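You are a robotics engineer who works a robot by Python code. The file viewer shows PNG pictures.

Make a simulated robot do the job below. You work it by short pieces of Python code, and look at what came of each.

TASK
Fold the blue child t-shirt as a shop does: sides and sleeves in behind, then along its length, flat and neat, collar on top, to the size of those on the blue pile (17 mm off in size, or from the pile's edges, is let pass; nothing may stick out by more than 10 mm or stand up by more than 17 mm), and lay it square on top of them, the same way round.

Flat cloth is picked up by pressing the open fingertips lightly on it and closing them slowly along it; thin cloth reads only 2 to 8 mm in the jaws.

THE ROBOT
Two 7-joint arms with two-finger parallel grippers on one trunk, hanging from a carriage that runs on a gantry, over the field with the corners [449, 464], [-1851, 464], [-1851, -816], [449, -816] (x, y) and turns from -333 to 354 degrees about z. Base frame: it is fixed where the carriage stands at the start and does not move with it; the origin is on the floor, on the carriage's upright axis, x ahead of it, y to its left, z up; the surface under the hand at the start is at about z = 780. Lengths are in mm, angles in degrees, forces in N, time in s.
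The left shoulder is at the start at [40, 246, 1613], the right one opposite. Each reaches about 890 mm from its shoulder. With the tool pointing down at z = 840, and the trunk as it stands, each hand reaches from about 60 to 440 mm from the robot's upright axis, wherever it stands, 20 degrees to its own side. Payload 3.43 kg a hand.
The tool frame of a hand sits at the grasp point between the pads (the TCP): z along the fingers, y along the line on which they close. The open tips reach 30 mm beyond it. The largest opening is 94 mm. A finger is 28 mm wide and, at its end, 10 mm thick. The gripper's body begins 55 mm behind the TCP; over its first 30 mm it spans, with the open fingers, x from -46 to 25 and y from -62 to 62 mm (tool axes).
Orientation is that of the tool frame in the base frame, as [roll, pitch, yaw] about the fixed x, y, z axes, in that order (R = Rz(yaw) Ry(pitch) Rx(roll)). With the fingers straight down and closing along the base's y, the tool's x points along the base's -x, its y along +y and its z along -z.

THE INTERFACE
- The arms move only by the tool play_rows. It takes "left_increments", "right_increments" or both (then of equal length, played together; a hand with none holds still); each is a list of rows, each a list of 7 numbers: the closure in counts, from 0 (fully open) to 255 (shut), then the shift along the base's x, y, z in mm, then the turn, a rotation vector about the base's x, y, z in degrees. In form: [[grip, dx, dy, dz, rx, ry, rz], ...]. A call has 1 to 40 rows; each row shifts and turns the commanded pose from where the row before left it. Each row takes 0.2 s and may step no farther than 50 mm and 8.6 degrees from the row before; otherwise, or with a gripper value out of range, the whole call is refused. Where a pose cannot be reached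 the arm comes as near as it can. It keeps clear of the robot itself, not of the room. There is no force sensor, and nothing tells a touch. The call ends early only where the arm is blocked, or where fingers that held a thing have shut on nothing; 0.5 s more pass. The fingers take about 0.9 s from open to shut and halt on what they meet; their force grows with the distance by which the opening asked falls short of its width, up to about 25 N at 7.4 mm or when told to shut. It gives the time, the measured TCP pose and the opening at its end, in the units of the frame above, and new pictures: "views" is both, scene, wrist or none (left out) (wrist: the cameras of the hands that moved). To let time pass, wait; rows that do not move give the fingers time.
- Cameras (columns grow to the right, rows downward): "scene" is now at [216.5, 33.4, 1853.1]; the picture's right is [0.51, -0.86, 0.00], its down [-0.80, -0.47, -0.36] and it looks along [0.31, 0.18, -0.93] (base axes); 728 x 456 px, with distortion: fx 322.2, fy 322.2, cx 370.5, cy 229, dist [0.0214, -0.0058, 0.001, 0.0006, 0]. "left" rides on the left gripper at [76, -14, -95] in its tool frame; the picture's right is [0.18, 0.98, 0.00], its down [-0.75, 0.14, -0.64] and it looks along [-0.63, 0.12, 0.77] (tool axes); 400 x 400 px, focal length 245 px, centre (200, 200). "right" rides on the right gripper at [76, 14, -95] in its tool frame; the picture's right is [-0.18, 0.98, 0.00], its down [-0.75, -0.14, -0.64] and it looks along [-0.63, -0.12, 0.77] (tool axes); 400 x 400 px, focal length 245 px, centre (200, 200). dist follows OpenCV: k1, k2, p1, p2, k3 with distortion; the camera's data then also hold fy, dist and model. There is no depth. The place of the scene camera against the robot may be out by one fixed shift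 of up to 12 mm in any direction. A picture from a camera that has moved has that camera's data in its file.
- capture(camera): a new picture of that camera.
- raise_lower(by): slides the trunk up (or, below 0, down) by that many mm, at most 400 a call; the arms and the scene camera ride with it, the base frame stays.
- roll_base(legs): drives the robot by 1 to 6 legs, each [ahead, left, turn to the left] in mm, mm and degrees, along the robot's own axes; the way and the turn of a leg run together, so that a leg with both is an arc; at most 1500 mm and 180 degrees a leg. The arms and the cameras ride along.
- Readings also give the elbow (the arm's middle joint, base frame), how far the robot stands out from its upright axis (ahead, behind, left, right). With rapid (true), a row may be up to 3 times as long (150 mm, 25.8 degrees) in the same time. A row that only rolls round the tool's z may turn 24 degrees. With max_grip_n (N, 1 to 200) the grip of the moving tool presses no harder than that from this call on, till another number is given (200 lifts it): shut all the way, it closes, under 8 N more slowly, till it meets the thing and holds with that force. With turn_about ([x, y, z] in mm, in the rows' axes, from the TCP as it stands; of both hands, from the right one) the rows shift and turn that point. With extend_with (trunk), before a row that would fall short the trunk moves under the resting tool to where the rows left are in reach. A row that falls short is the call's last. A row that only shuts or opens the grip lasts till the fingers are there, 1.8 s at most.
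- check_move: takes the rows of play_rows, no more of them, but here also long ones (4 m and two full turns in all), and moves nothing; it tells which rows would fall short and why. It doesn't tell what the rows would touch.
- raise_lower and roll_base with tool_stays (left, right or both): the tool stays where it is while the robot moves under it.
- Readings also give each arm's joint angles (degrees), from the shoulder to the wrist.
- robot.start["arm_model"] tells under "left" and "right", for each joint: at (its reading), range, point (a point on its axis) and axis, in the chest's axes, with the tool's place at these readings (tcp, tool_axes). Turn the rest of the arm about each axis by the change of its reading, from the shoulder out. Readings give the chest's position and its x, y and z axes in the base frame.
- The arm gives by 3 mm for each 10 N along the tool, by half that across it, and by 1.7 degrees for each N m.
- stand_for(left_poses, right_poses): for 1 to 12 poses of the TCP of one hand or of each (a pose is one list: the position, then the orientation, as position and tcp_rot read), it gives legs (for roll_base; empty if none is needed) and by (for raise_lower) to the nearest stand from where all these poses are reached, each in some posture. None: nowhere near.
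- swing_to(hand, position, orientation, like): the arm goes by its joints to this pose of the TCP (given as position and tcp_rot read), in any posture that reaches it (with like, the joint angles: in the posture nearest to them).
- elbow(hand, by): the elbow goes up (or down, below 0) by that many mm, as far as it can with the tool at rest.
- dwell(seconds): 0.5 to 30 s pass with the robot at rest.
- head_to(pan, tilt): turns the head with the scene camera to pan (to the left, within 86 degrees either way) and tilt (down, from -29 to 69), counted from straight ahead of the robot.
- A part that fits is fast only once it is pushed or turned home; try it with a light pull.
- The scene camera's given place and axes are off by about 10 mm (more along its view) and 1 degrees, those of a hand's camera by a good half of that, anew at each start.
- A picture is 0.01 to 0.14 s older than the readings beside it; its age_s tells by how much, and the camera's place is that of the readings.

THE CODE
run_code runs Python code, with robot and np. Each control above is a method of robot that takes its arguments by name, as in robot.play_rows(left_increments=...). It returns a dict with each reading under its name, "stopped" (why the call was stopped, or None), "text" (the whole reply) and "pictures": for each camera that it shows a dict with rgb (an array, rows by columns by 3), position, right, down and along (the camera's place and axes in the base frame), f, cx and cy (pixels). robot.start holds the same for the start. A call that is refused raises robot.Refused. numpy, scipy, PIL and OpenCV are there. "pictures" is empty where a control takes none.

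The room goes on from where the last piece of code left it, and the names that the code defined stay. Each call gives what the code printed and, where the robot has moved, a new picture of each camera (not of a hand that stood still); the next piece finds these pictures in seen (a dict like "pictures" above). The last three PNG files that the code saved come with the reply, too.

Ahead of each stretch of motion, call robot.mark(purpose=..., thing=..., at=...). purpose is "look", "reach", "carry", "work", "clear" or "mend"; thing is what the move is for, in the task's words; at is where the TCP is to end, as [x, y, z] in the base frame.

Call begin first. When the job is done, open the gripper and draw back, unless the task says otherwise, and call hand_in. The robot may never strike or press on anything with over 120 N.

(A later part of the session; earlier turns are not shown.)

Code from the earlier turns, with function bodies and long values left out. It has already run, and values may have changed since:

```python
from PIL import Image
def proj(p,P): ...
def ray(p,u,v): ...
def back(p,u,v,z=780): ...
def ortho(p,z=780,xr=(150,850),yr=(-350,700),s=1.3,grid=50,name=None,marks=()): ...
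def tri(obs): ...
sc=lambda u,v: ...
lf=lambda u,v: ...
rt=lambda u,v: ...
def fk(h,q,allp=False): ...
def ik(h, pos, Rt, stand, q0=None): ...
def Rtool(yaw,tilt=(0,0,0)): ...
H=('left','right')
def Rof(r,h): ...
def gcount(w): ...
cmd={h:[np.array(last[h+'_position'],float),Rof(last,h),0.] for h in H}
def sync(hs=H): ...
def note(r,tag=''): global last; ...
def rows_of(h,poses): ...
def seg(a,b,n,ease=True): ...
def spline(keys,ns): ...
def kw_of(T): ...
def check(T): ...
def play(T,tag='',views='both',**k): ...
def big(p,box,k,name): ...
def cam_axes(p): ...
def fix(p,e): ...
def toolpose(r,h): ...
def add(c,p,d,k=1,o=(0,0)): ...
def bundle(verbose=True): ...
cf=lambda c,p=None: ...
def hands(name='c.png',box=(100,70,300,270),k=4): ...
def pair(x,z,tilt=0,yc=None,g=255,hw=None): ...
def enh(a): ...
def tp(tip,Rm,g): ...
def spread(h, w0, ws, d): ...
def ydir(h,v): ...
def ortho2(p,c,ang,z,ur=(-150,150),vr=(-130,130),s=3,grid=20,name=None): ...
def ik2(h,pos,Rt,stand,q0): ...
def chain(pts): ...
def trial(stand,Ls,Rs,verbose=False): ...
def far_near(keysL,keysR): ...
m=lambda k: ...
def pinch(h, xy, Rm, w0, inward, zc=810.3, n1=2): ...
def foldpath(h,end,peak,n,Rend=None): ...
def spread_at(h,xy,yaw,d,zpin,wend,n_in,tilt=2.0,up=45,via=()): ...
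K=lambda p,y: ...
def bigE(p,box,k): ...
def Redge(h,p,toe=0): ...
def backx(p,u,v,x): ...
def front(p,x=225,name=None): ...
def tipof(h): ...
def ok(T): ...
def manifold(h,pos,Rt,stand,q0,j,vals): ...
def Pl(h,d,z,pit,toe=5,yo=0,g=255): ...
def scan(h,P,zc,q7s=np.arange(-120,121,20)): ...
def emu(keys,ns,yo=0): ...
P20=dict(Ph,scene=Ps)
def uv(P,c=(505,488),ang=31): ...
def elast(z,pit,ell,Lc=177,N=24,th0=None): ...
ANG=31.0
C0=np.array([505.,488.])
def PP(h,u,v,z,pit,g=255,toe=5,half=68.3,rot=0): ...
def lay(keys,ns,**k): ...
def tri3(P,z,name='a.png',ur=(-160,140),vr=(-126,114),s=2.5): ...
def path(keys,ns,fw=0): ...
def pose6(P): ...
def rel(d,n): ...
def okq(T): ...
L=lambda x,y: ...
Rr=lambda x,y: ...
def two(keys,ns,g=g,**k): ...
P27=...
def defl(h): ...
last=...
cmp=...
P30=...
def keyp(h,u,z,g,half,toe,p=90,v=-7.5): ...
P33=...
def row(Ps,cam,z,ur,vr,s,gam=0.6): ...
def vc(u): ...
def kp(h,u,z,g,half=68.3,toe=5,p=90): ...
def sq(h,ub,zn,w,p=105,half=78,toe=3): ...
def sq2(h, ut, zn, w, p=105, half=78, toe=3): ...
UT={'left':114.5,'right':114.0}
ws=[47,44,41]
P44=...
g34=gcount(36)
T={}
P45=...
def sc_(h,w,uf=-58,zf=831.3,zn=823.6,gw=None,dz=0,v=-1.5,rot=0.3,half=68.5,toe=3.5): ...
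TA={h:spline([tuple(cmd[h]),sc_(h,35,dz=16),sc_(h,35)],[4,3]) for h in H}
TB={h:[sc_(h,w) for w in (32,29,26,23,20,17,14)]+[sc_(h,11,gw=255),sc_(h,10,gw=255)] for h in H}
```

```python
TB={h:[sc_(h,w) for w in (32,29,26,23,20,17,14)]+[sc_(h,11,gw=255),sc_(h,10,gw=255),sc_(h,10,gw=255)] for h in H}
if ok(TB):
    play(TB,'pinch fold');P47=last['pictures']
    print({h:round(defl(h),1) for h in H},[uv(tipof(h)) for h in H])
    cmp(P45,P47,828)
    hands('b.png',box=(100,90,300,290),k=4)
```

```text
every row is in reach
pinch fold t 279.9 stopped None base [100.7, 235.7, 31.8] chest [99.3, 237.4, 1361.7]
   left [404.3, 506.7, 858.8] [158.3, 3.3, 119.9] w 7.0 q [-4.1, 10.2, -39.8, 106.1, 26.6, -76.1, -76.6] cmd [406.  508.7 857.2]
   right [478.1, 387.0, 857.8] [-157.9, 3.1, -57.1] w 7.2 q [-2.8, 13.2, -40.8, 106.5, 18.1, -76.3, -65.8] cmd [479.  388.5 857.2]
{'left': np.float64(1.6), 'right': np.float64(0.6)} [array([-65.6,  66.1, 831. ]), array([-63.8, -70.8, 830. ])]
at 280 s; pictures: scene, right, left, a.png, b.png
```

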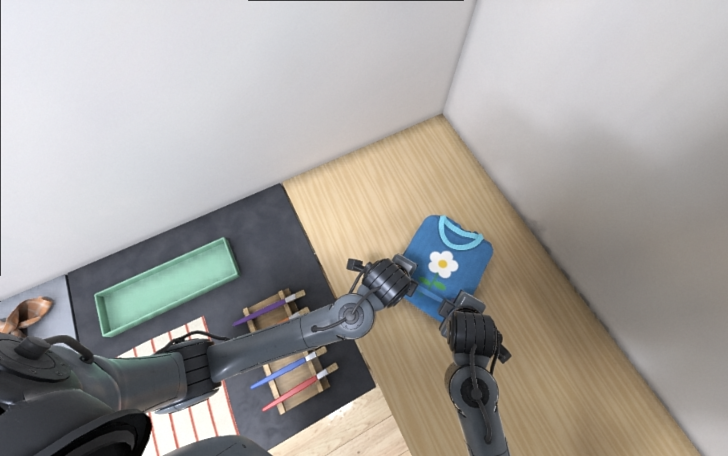

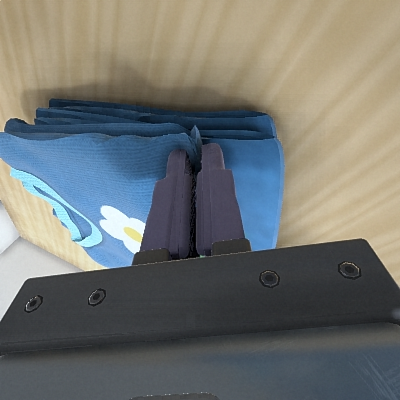

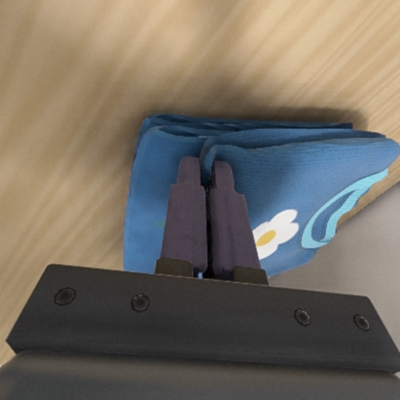

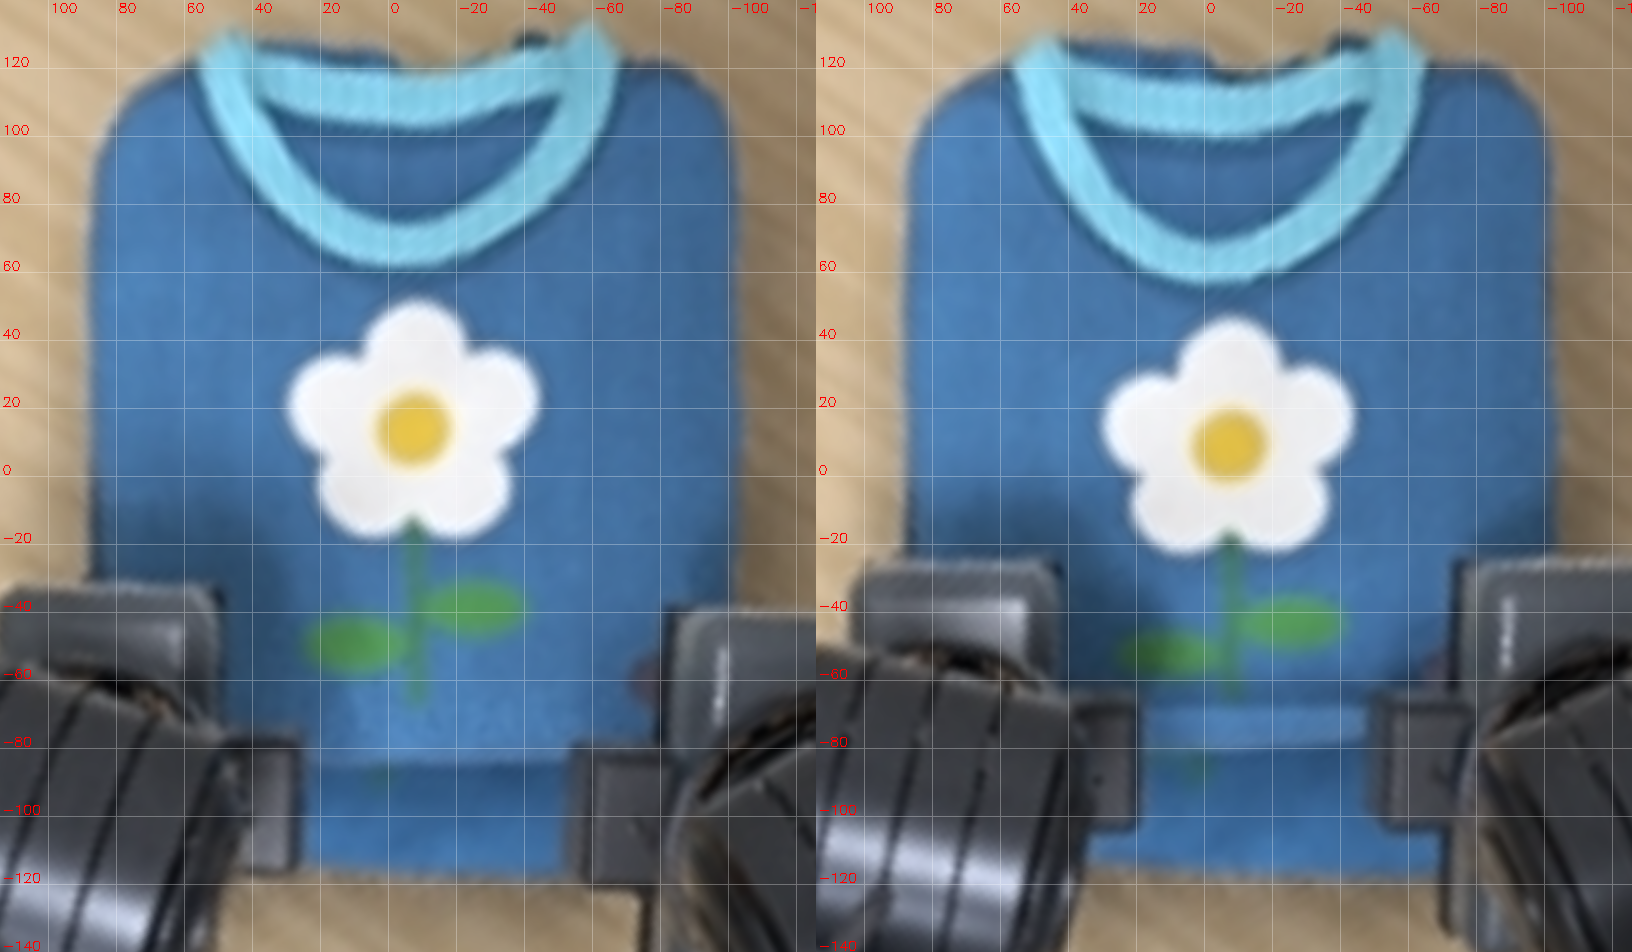

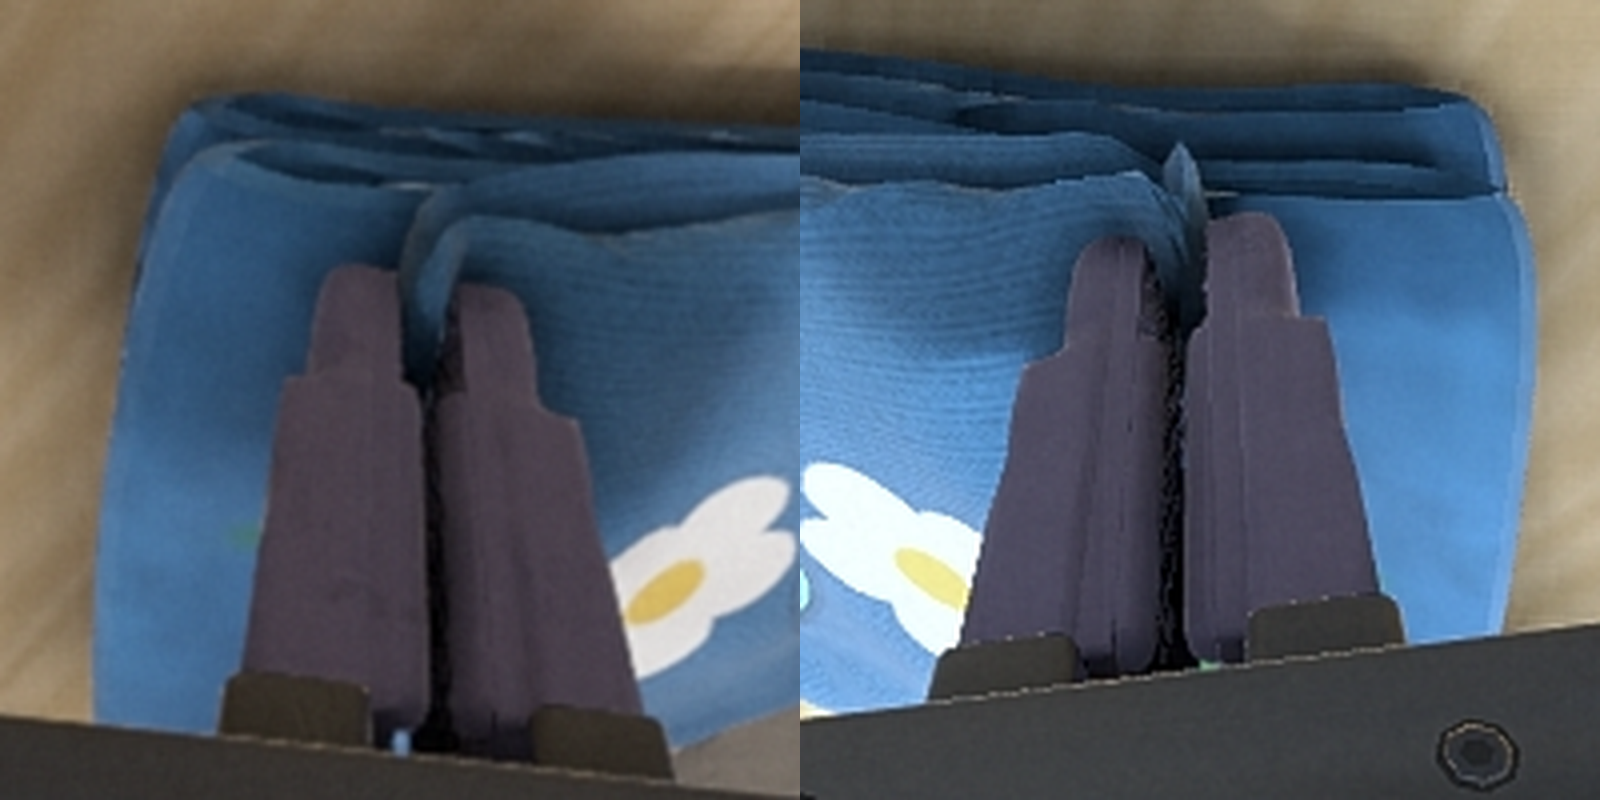

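```python
robot.mark(purpose='mend',thing='folded blue t-shirt: pull it back by its fold',at=[417,437,866])
T={h:spline([tuple(cmd[h]),sc_(h,10,gw=255,dz=7,uf=-61),sc_(h,10,gw=255,dz=9,uf=-73,rot=-1.4,v=0.8),sc_(h,10,gw=255,dz=7,uf=-84,rot=-3,v=3)],[3,4,4]) for h in H}
if ok(T):
    play(T,'pull back');P48=last['pictures']
    print({h:round(defl(h),1) for h in H},[uv(tipof(h)) for h in H])
    cmp(P47,P48,828)
    Image.fromarray(np.hstack([P48['left']['rgb'],P48['right']['rgb']])).resize((1600,800),Image.LANCZOS).save('b.png')
```

```text
every row is in reach
pull back t 282.7 stopped None base [100.7, 235.7, 31.8] chest [99.6, 237.7, 1361.7]
   left [384.3, 501.0, 863.7] [158.3, 3.3, 116.9] w 6.7 q [-7.5, 12.0, -39.1, 110.4, 24.8, -76.2, -78.0] cmd [384.6 501.8 864.2]
   right [450.7, 376.6, 863.6] [-157.9, 3.1, -60.5] w 6.2 q [-0.3, 19.1, -51.1, 110.1, 25.8, -78.7, -59.0] cmd [450.6 377.6 864.2]
{'left': np.float64(-0.5), 'right': np.float64(-0.6)} [array([-85.8,  70.9, 835.9]), array([-92.6, -66.3, 835.8])]
at 283 s; pictures: scene, right, left, a.png, b.png
```

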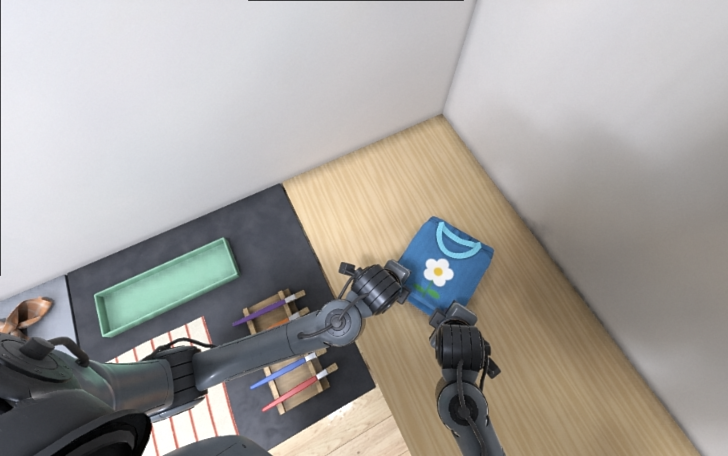

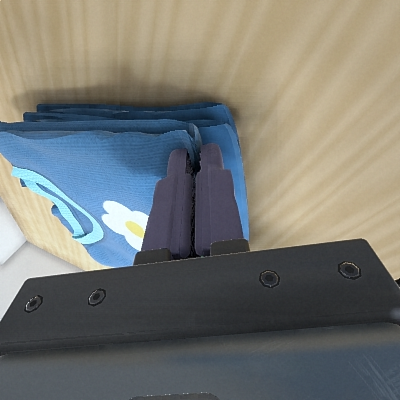

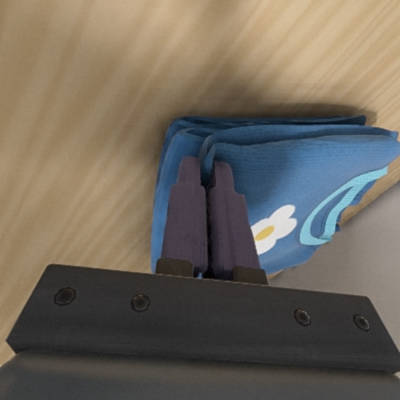

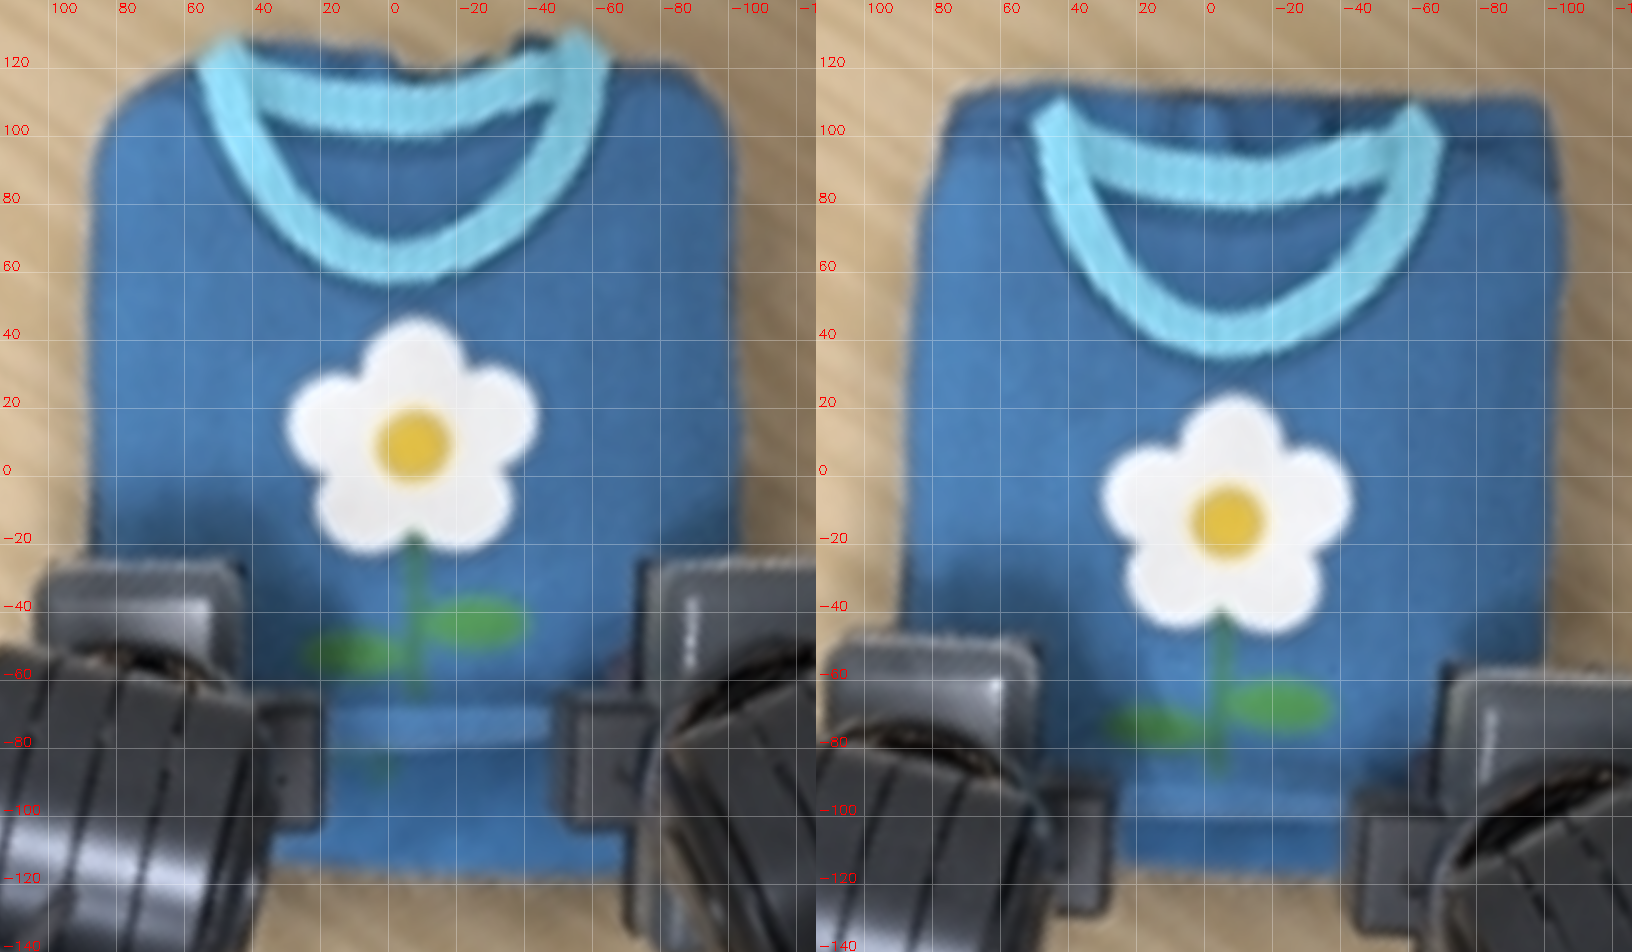

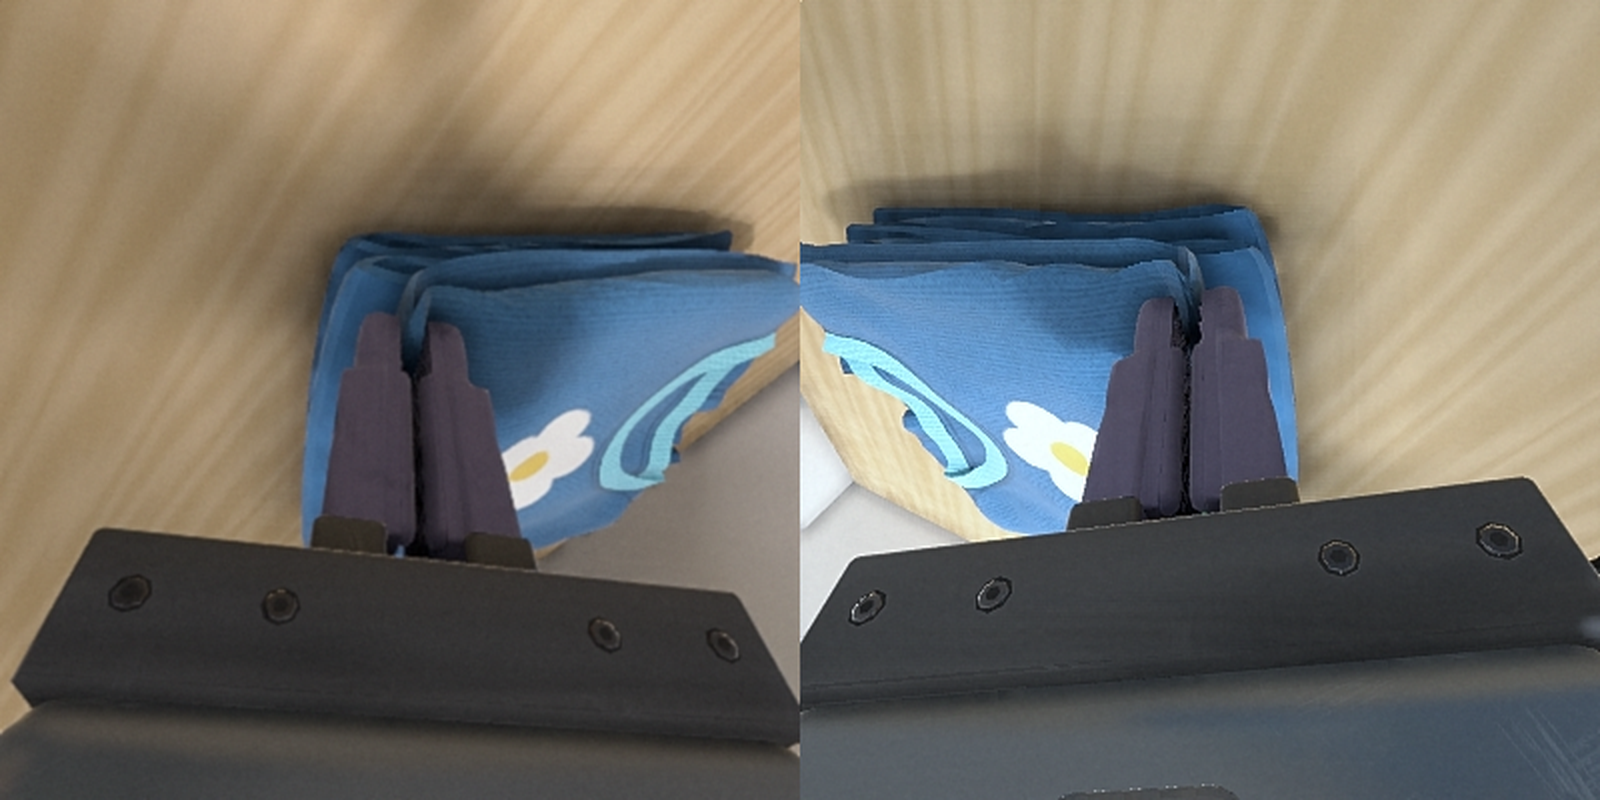

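```python
def zoom(P,bl,br,k):
    return np.hstack([np.array(Image.fromarray(P[h]['rgb']).crop(b).resize(((b[2]-b[0])*k,(b[3]-b[1])*k),Image.LANCZOS)) for h,b in (('left',bl),('right',br))])
Image.fromarray(zoom(P45,(270,90,400,250),(0,90,130,250),6)).save('a.png')
Image.fromarray(zoom(P48,(270,100,400,280),(0,100,130,280),6)).save('b.png')
```

```text
at 283 s; pictures: a.png, b.png
```

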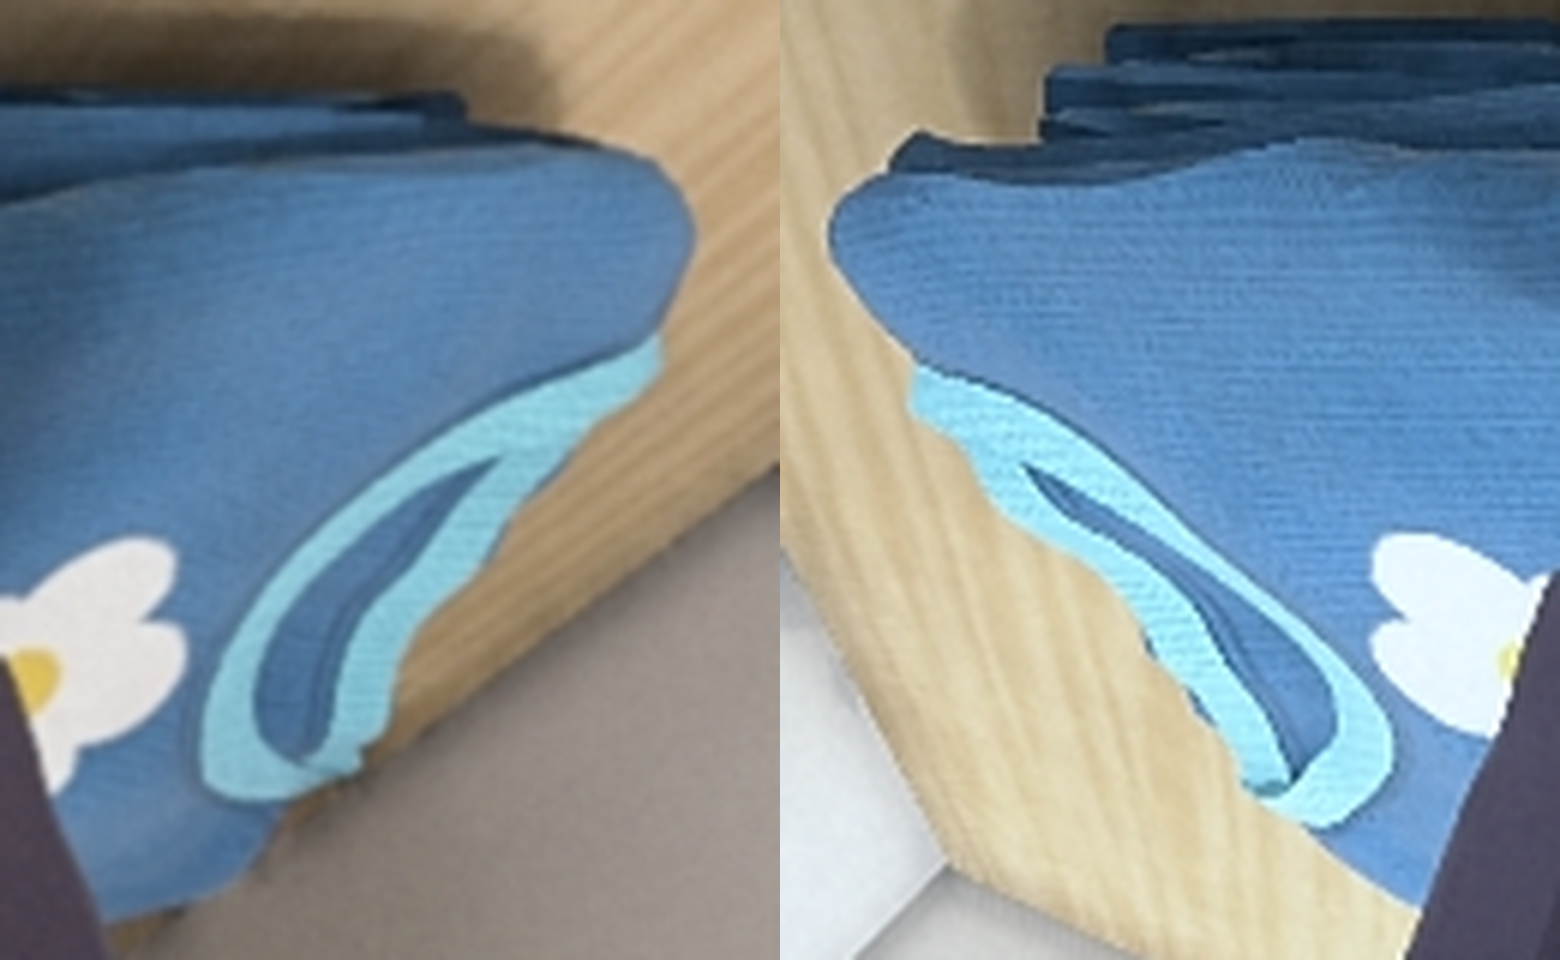

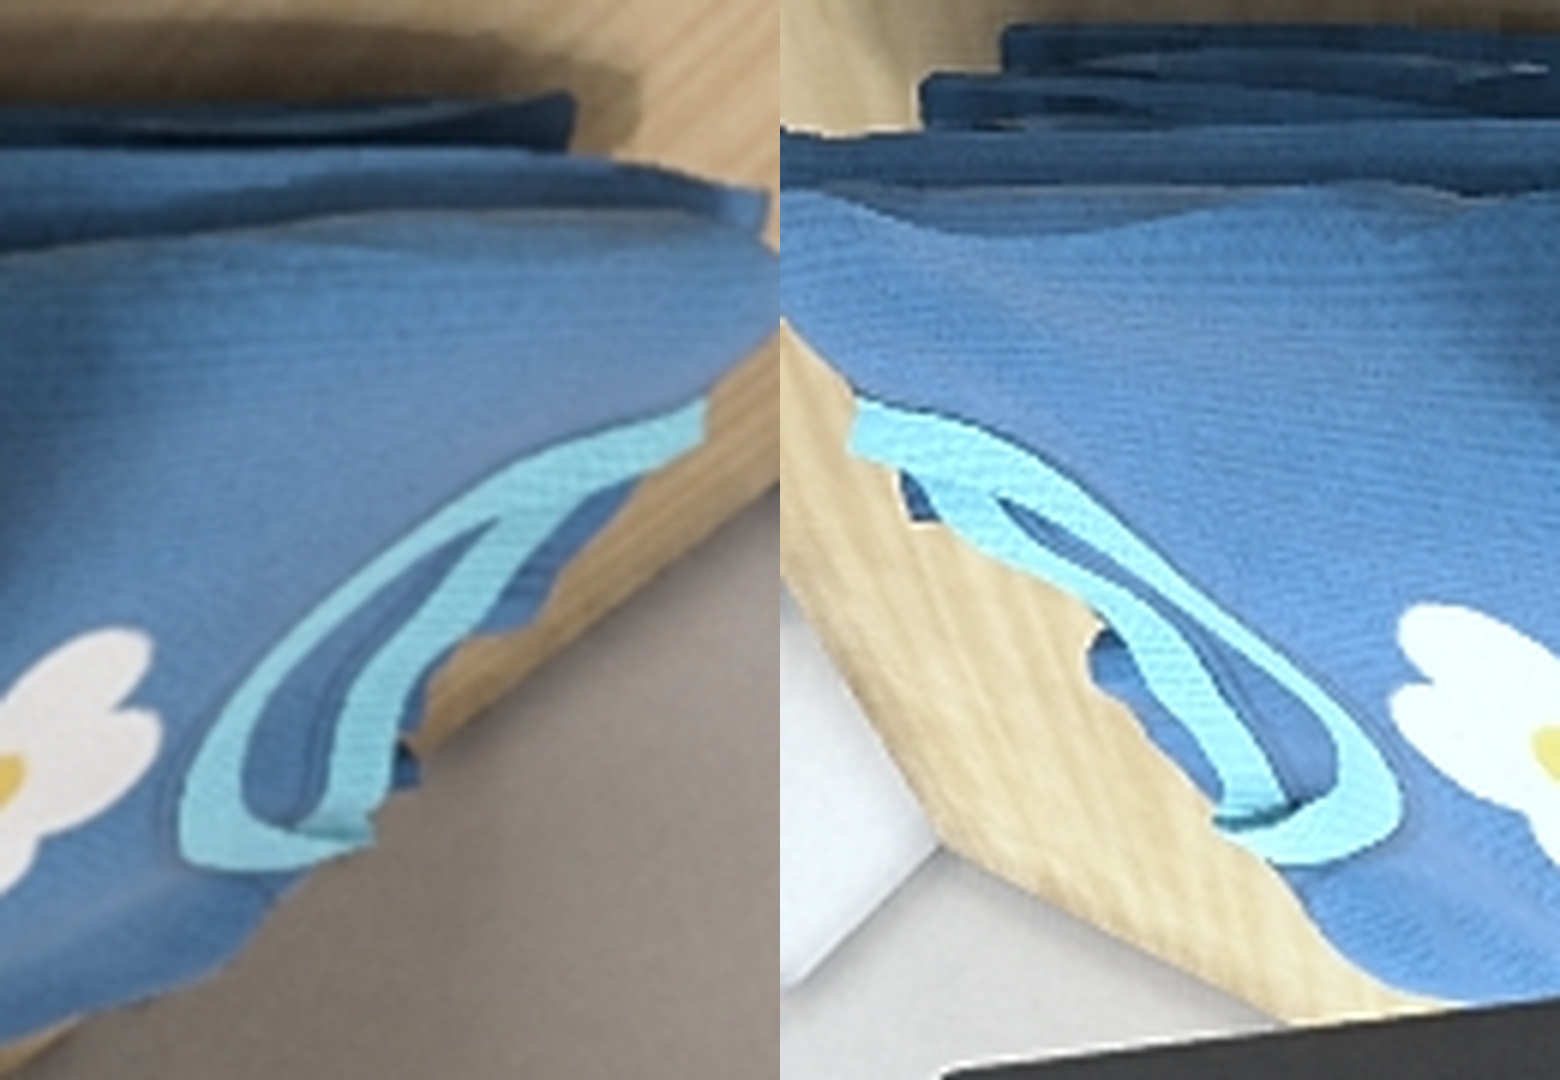

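```python
def T2f(P,bl,br,k,items):
    pl,pr=cf('left',P['left']),cf('right',P['right']);W=(bl[2]-bl[0])*k
    for n,a,b in items:
        X,e=tri([(pl,bl[0]+a[0]/k,bl[1]+a[1]/k),(pr,br[0]+(b[0]-W)/k,br[1]+b[1]/k)]);print('  ',n,uv(X),np.round(e,1))
print('P45');T2f(P45,(270,90,400,250),(0,90,130,250),6,[('tipL',(661,373),(1243,790)),('tipR',(361,770),(908,412)),('innerL',(503,456),(1292,778)),('innerR',(308,762),(1020,462)),('notch L',(148,620),(1500,735))])
print('P48');T2f(P48,(270,100,400,280),(0,100,130,280),6,[('tipL',(703,440),(1213,822)),('tipR',(373,843),(848,452)),('innerL',(500,518),(1290,805)),('innerR',(290,828),(998,498)),('flap R',(418,788),(912,522))])
```

```text
P45
   tipL [129.3  52.2 833.9] [0.2 0.2]
   tipR [131.4 -52.3 835.8] [0. 0.]
   innerL [100.4  38.4 837.4] [1.4 1.4]
   innerR [108.8 -43.2 837.3] [0.2 0.2]
   notch L [ 32.3  13.7 840.7] [0.4 0.4]
P48
   tipL [109.5  46.  836.9] [0.5 0.5]
   tipR [104.9 -54.6 841.9] [0.1 0.1]
   innerL [ 77.1  33.1 835.8] [0.9 0.9]
   innerR [ 79.8 -45.3 839. ] [0.6 0.6]
   flap R [107.4 -39.  840.7] [0.2 0.2]
at 283 s; pictures: none, as the robot has not moved
```

```python
def trp(items):
    for n,obs in items:
        X,e=tri([(cf(c,P[c]),x,y) for P,c,x,y in obs]);print(n,uv(X),np.round(e,1))
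trp([('now lower R corner',[(P45,'right',(1105-780)/6,90+28/6),(P44,'right',174,123),(P48,'right',(1003-780)/6,100+27/6)]),
     ('now top R corner',[(P45,'right',(1045-780)/6,90+68/6),(P44,'right',191.5,129),(P48,'right',(920-780)/6,100+75/6)]),
     ('orig lower R corner',[(P27,'right',(857-800)/2,241/2),(P33,'right',(1319-800)/2,186/2),(P20,'right',110+(1033-900)/5,10+102/5)]),
     ('orig top R corner',[(P30,'right',(1013-800)/2,234/2),(P33,'right',(1299-800)/2,208/2),(P20,'right',110+(961-900)/5,10+122/5)]),
     ('now lower L corner',[(P45,'left',270+460/6,90+93/6),(P44,'left',457/2,290/2),(P48,'left',270+572/6,100+92/6)]),
     ('orig lower L corner',[(P27,'left',759/2,277/2),(P33,'left',305/2,222/2),(P20,'left',110+768/5,10+195/5)])])
def row2(P,z,ur,vr,s,gam=0.6):
    return np.hstack([(255*(ortho2(cf(c,P[c]),C0,ANG,z,ur=ur,vr=vr,s=s,grid=10)/255.)**gam).astype(np.uint8) for c in H])
Image.fromarray(np.vstack([row2(P47,z,(-130,-50),(-110,110),4) for z in (790,808)])).save('a.png')
```

```text
now lower R corner [ 95.2 -96.4 783.4] [0.7 0.9 0.4]
now top R corner [ 87.4 -98.  804. ] [0.7 1.2 0.5]
orig lower R corner [ 87.  -96.4 781. ] [1.  0.5 1.1]
orig top R corner [ 97.4 -98.  802. ] [1.3 0.7 1.4]
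now lower L corner [103.   80.7 788.5] [0.7 0.3 0.6]
orig lower L corner [ 94.1  79.7 785.9] [0.9 1.9 1.5]
at 283 s; pictures: a.png
```

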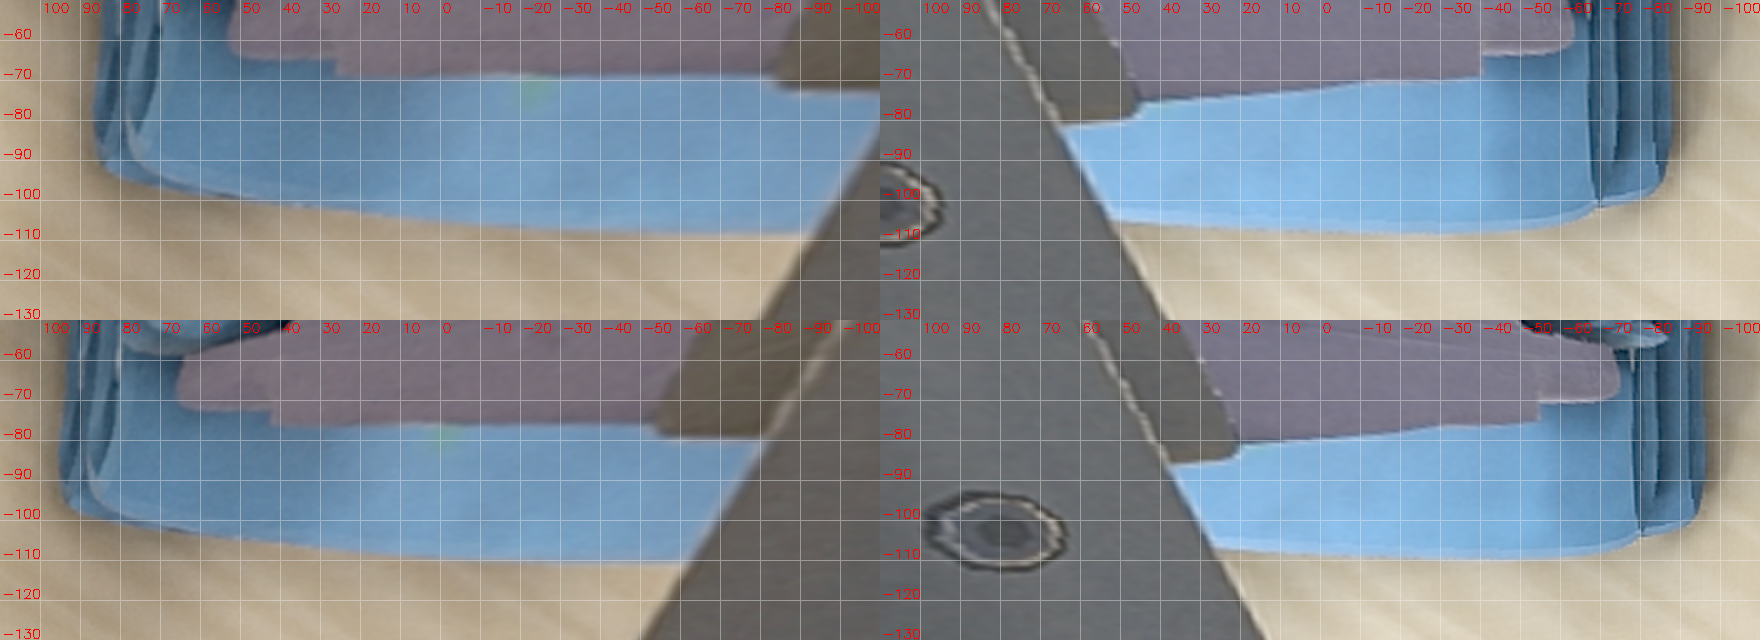

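```python
robot.mark(purpose='mend',thing='folded blue t-shirt: pull it back by its fold',at=[401,430,863])
T={h:spline([tuple(cmd[h]),sc_(h,10,gw=255,dz=8,uf=-93,rot=-3.5,v=3.8),sc_(h,10,gw=255,dz=6,uf=-103,rot=-4,v=4.5)],[3,3]) for h in H}
if ok(T):
    play(T,'pull back 2');P49=last['pictures']
    print({h:round(defl(h),1) for h in H},[uv(tipof(h)) for h in H])
    cmp(P48,P49,828)
    Image.fromarray(np.hstack([P49['left']['rgb'],P49['right']['rgb']])).resize((1600,800),Image.LANCZOS).save('b.png')
```

```text
every row is in reach
pull back 2 t 284.6 stopped None base [100.7, 235.7, 31.8] chest [99.7, 237.7, 1361.7]
   left [368.1, 493.6, 862.9] [158.2, 3.4, 116.0] w 6.7 q [-9.5, 14.1, -40.3, 112.7, 25.1, -75.5, -77.6] cmd [368.5 494.  863.2]
   right [432.6, 367.9, 862.7] [-157.7, 3.2, -61.5] w 6.2 q [1.5, 22.5, -57.4, 112.0, 29.6, -79.2, -55.3] cmd [432.4 368.7 863.2]
{'left': np.float64(-0.3), 'right': np.float64(-0.5)} [array([-103.5,   72.7,  835.1]), array([-112.5,  -64.6,  835. ])]
at 285 s; pictures: scene, right, left, a.png, b.png
```

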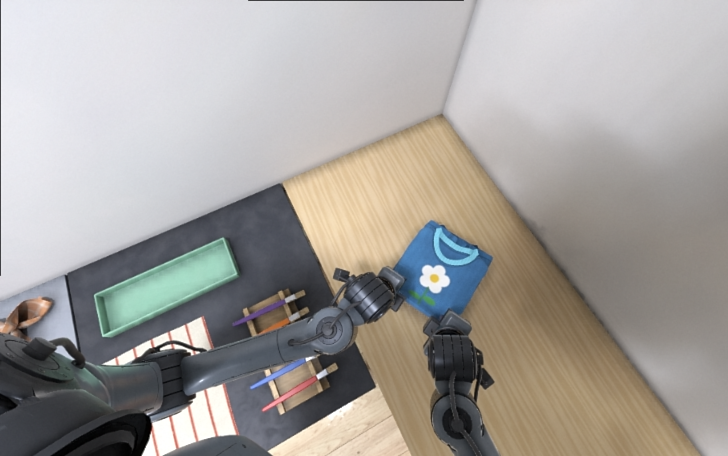

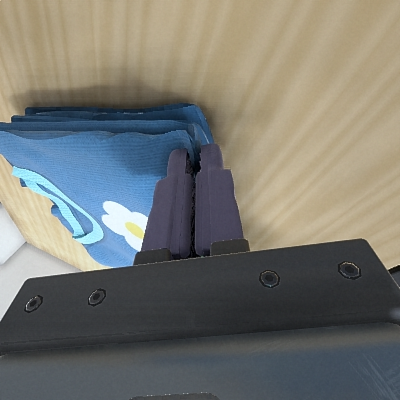

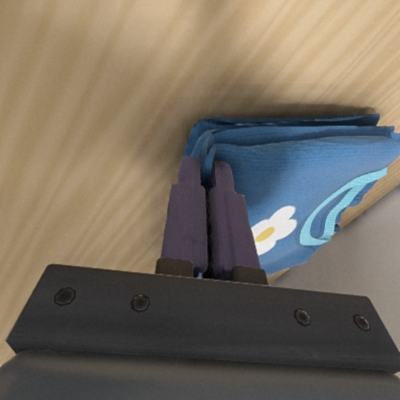

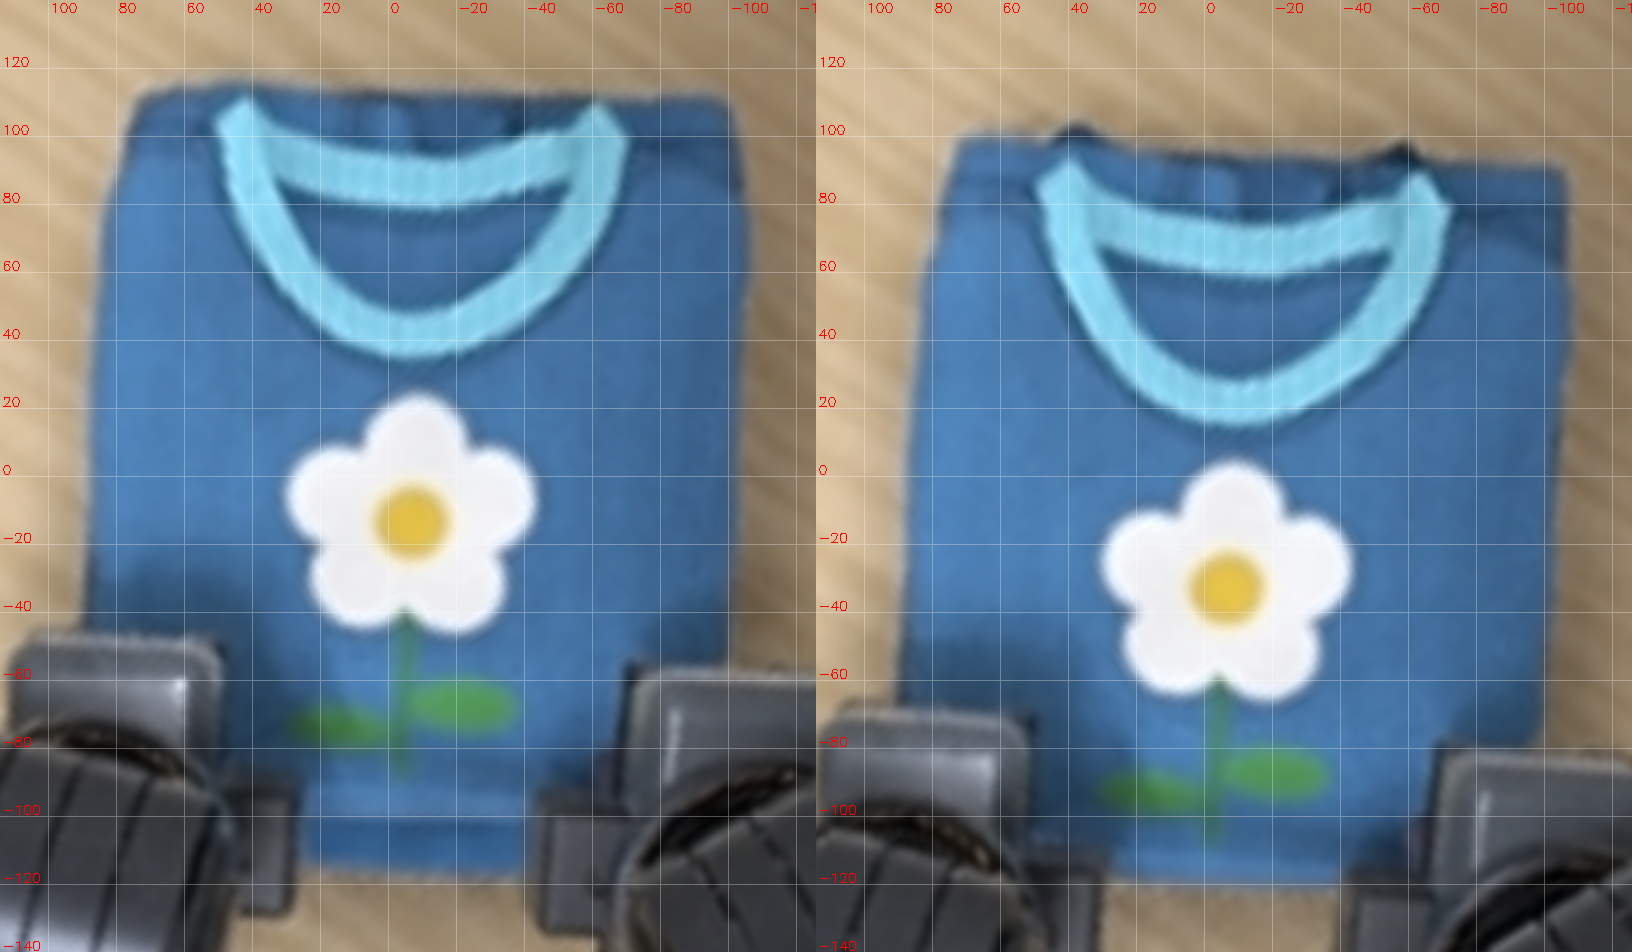

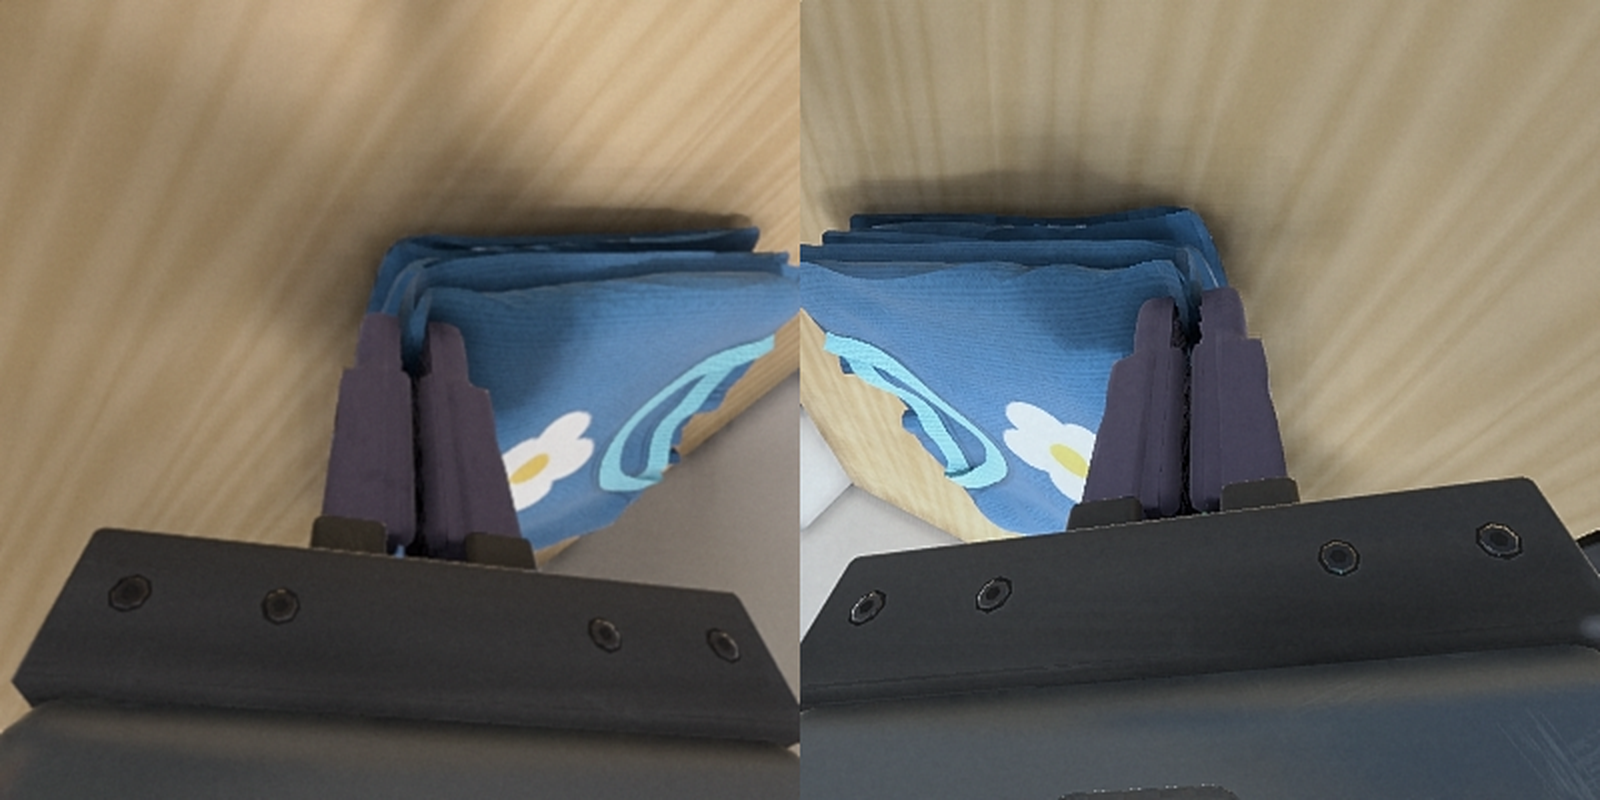

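```python
robot.mark(purpose='mend',thing='folded blue t-shirt: draw the upper half over the hem',at=[556,515,890])
kw=dict(uf=-102,rot=-4,v=4.5)
def vc(u): return -2.0-0.065*u
def kq(h,u,z,g,half=70,toe=4,p=90): return PP(h,u,vc(u),z,p,g=g,half=half,toe=toe,rot=-3.7)
T={}
for h in H:
    rows=[sc_(h,10,gw=255,dz=3,**kw),sc_(h,10,gw=255,dz=0.8,**kw),sc_(h,10,gw=gcount(16),dz=0.8,**kw)]+[sc_(h,w,gw=gcount(w+6),dz=0.8,**kw) for w in (14,20,26,32)]+[sc_(h,38,dz=0.8,**kw),sc_(h,38,dz=8,**kw)]
    rows+=spline([rows[-1],sc_(h,38,dz=36,**kw),kq(h,-30,890,gcount(38),p=88),kq(h,58,866,gcount(38),p=96)],[2,4,5])
    T[h]=rows
if ok(T):
    play(T,'to shoulders 3');P50=last['pictures']
    print({h:round(defl(h),1) for h in H},[uv(tipof(h)) for h in H])
    tri3(P50,833,name='a.png',ur=(-150,140))
    Image.fromarray(np.hstack([P50['left']['rgb'],P50['right']['rgb']])).resize((1600,800),Image.LANCZOS).save('b.png')
```

```text
every row is in reach
to shoulders 3 t 289.4 stopped None base [100.7, 235.7, 31.8] chest [99.3, 237.6, 1361.7]
   left [526.1, 577.3, 894.8] [-173.6, 3.8, 117.6] w 37.8 q [26.7, -11.0, -15.1, 67.1, 13.0, -101.2, -88.5] cmd [527.4 578.4 895.8]
   right [592.8, 449.8, 895.1] [173.9, 4.0, -62.9] w 38.2 q [23.6, -10.0, -14.2, 72.1, 13.2, -101.9, -81.6] cmd [593.5 450.3 895.8]
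{'left': np.float64(-1.0), 'right': np.float64(-0.7)} [array([ 60.6,  63.9, 865.1]), array([ 52.5, -75.7, 865.3])]
at 289 s; pictures: scene, right, left, a.png, b.png
```

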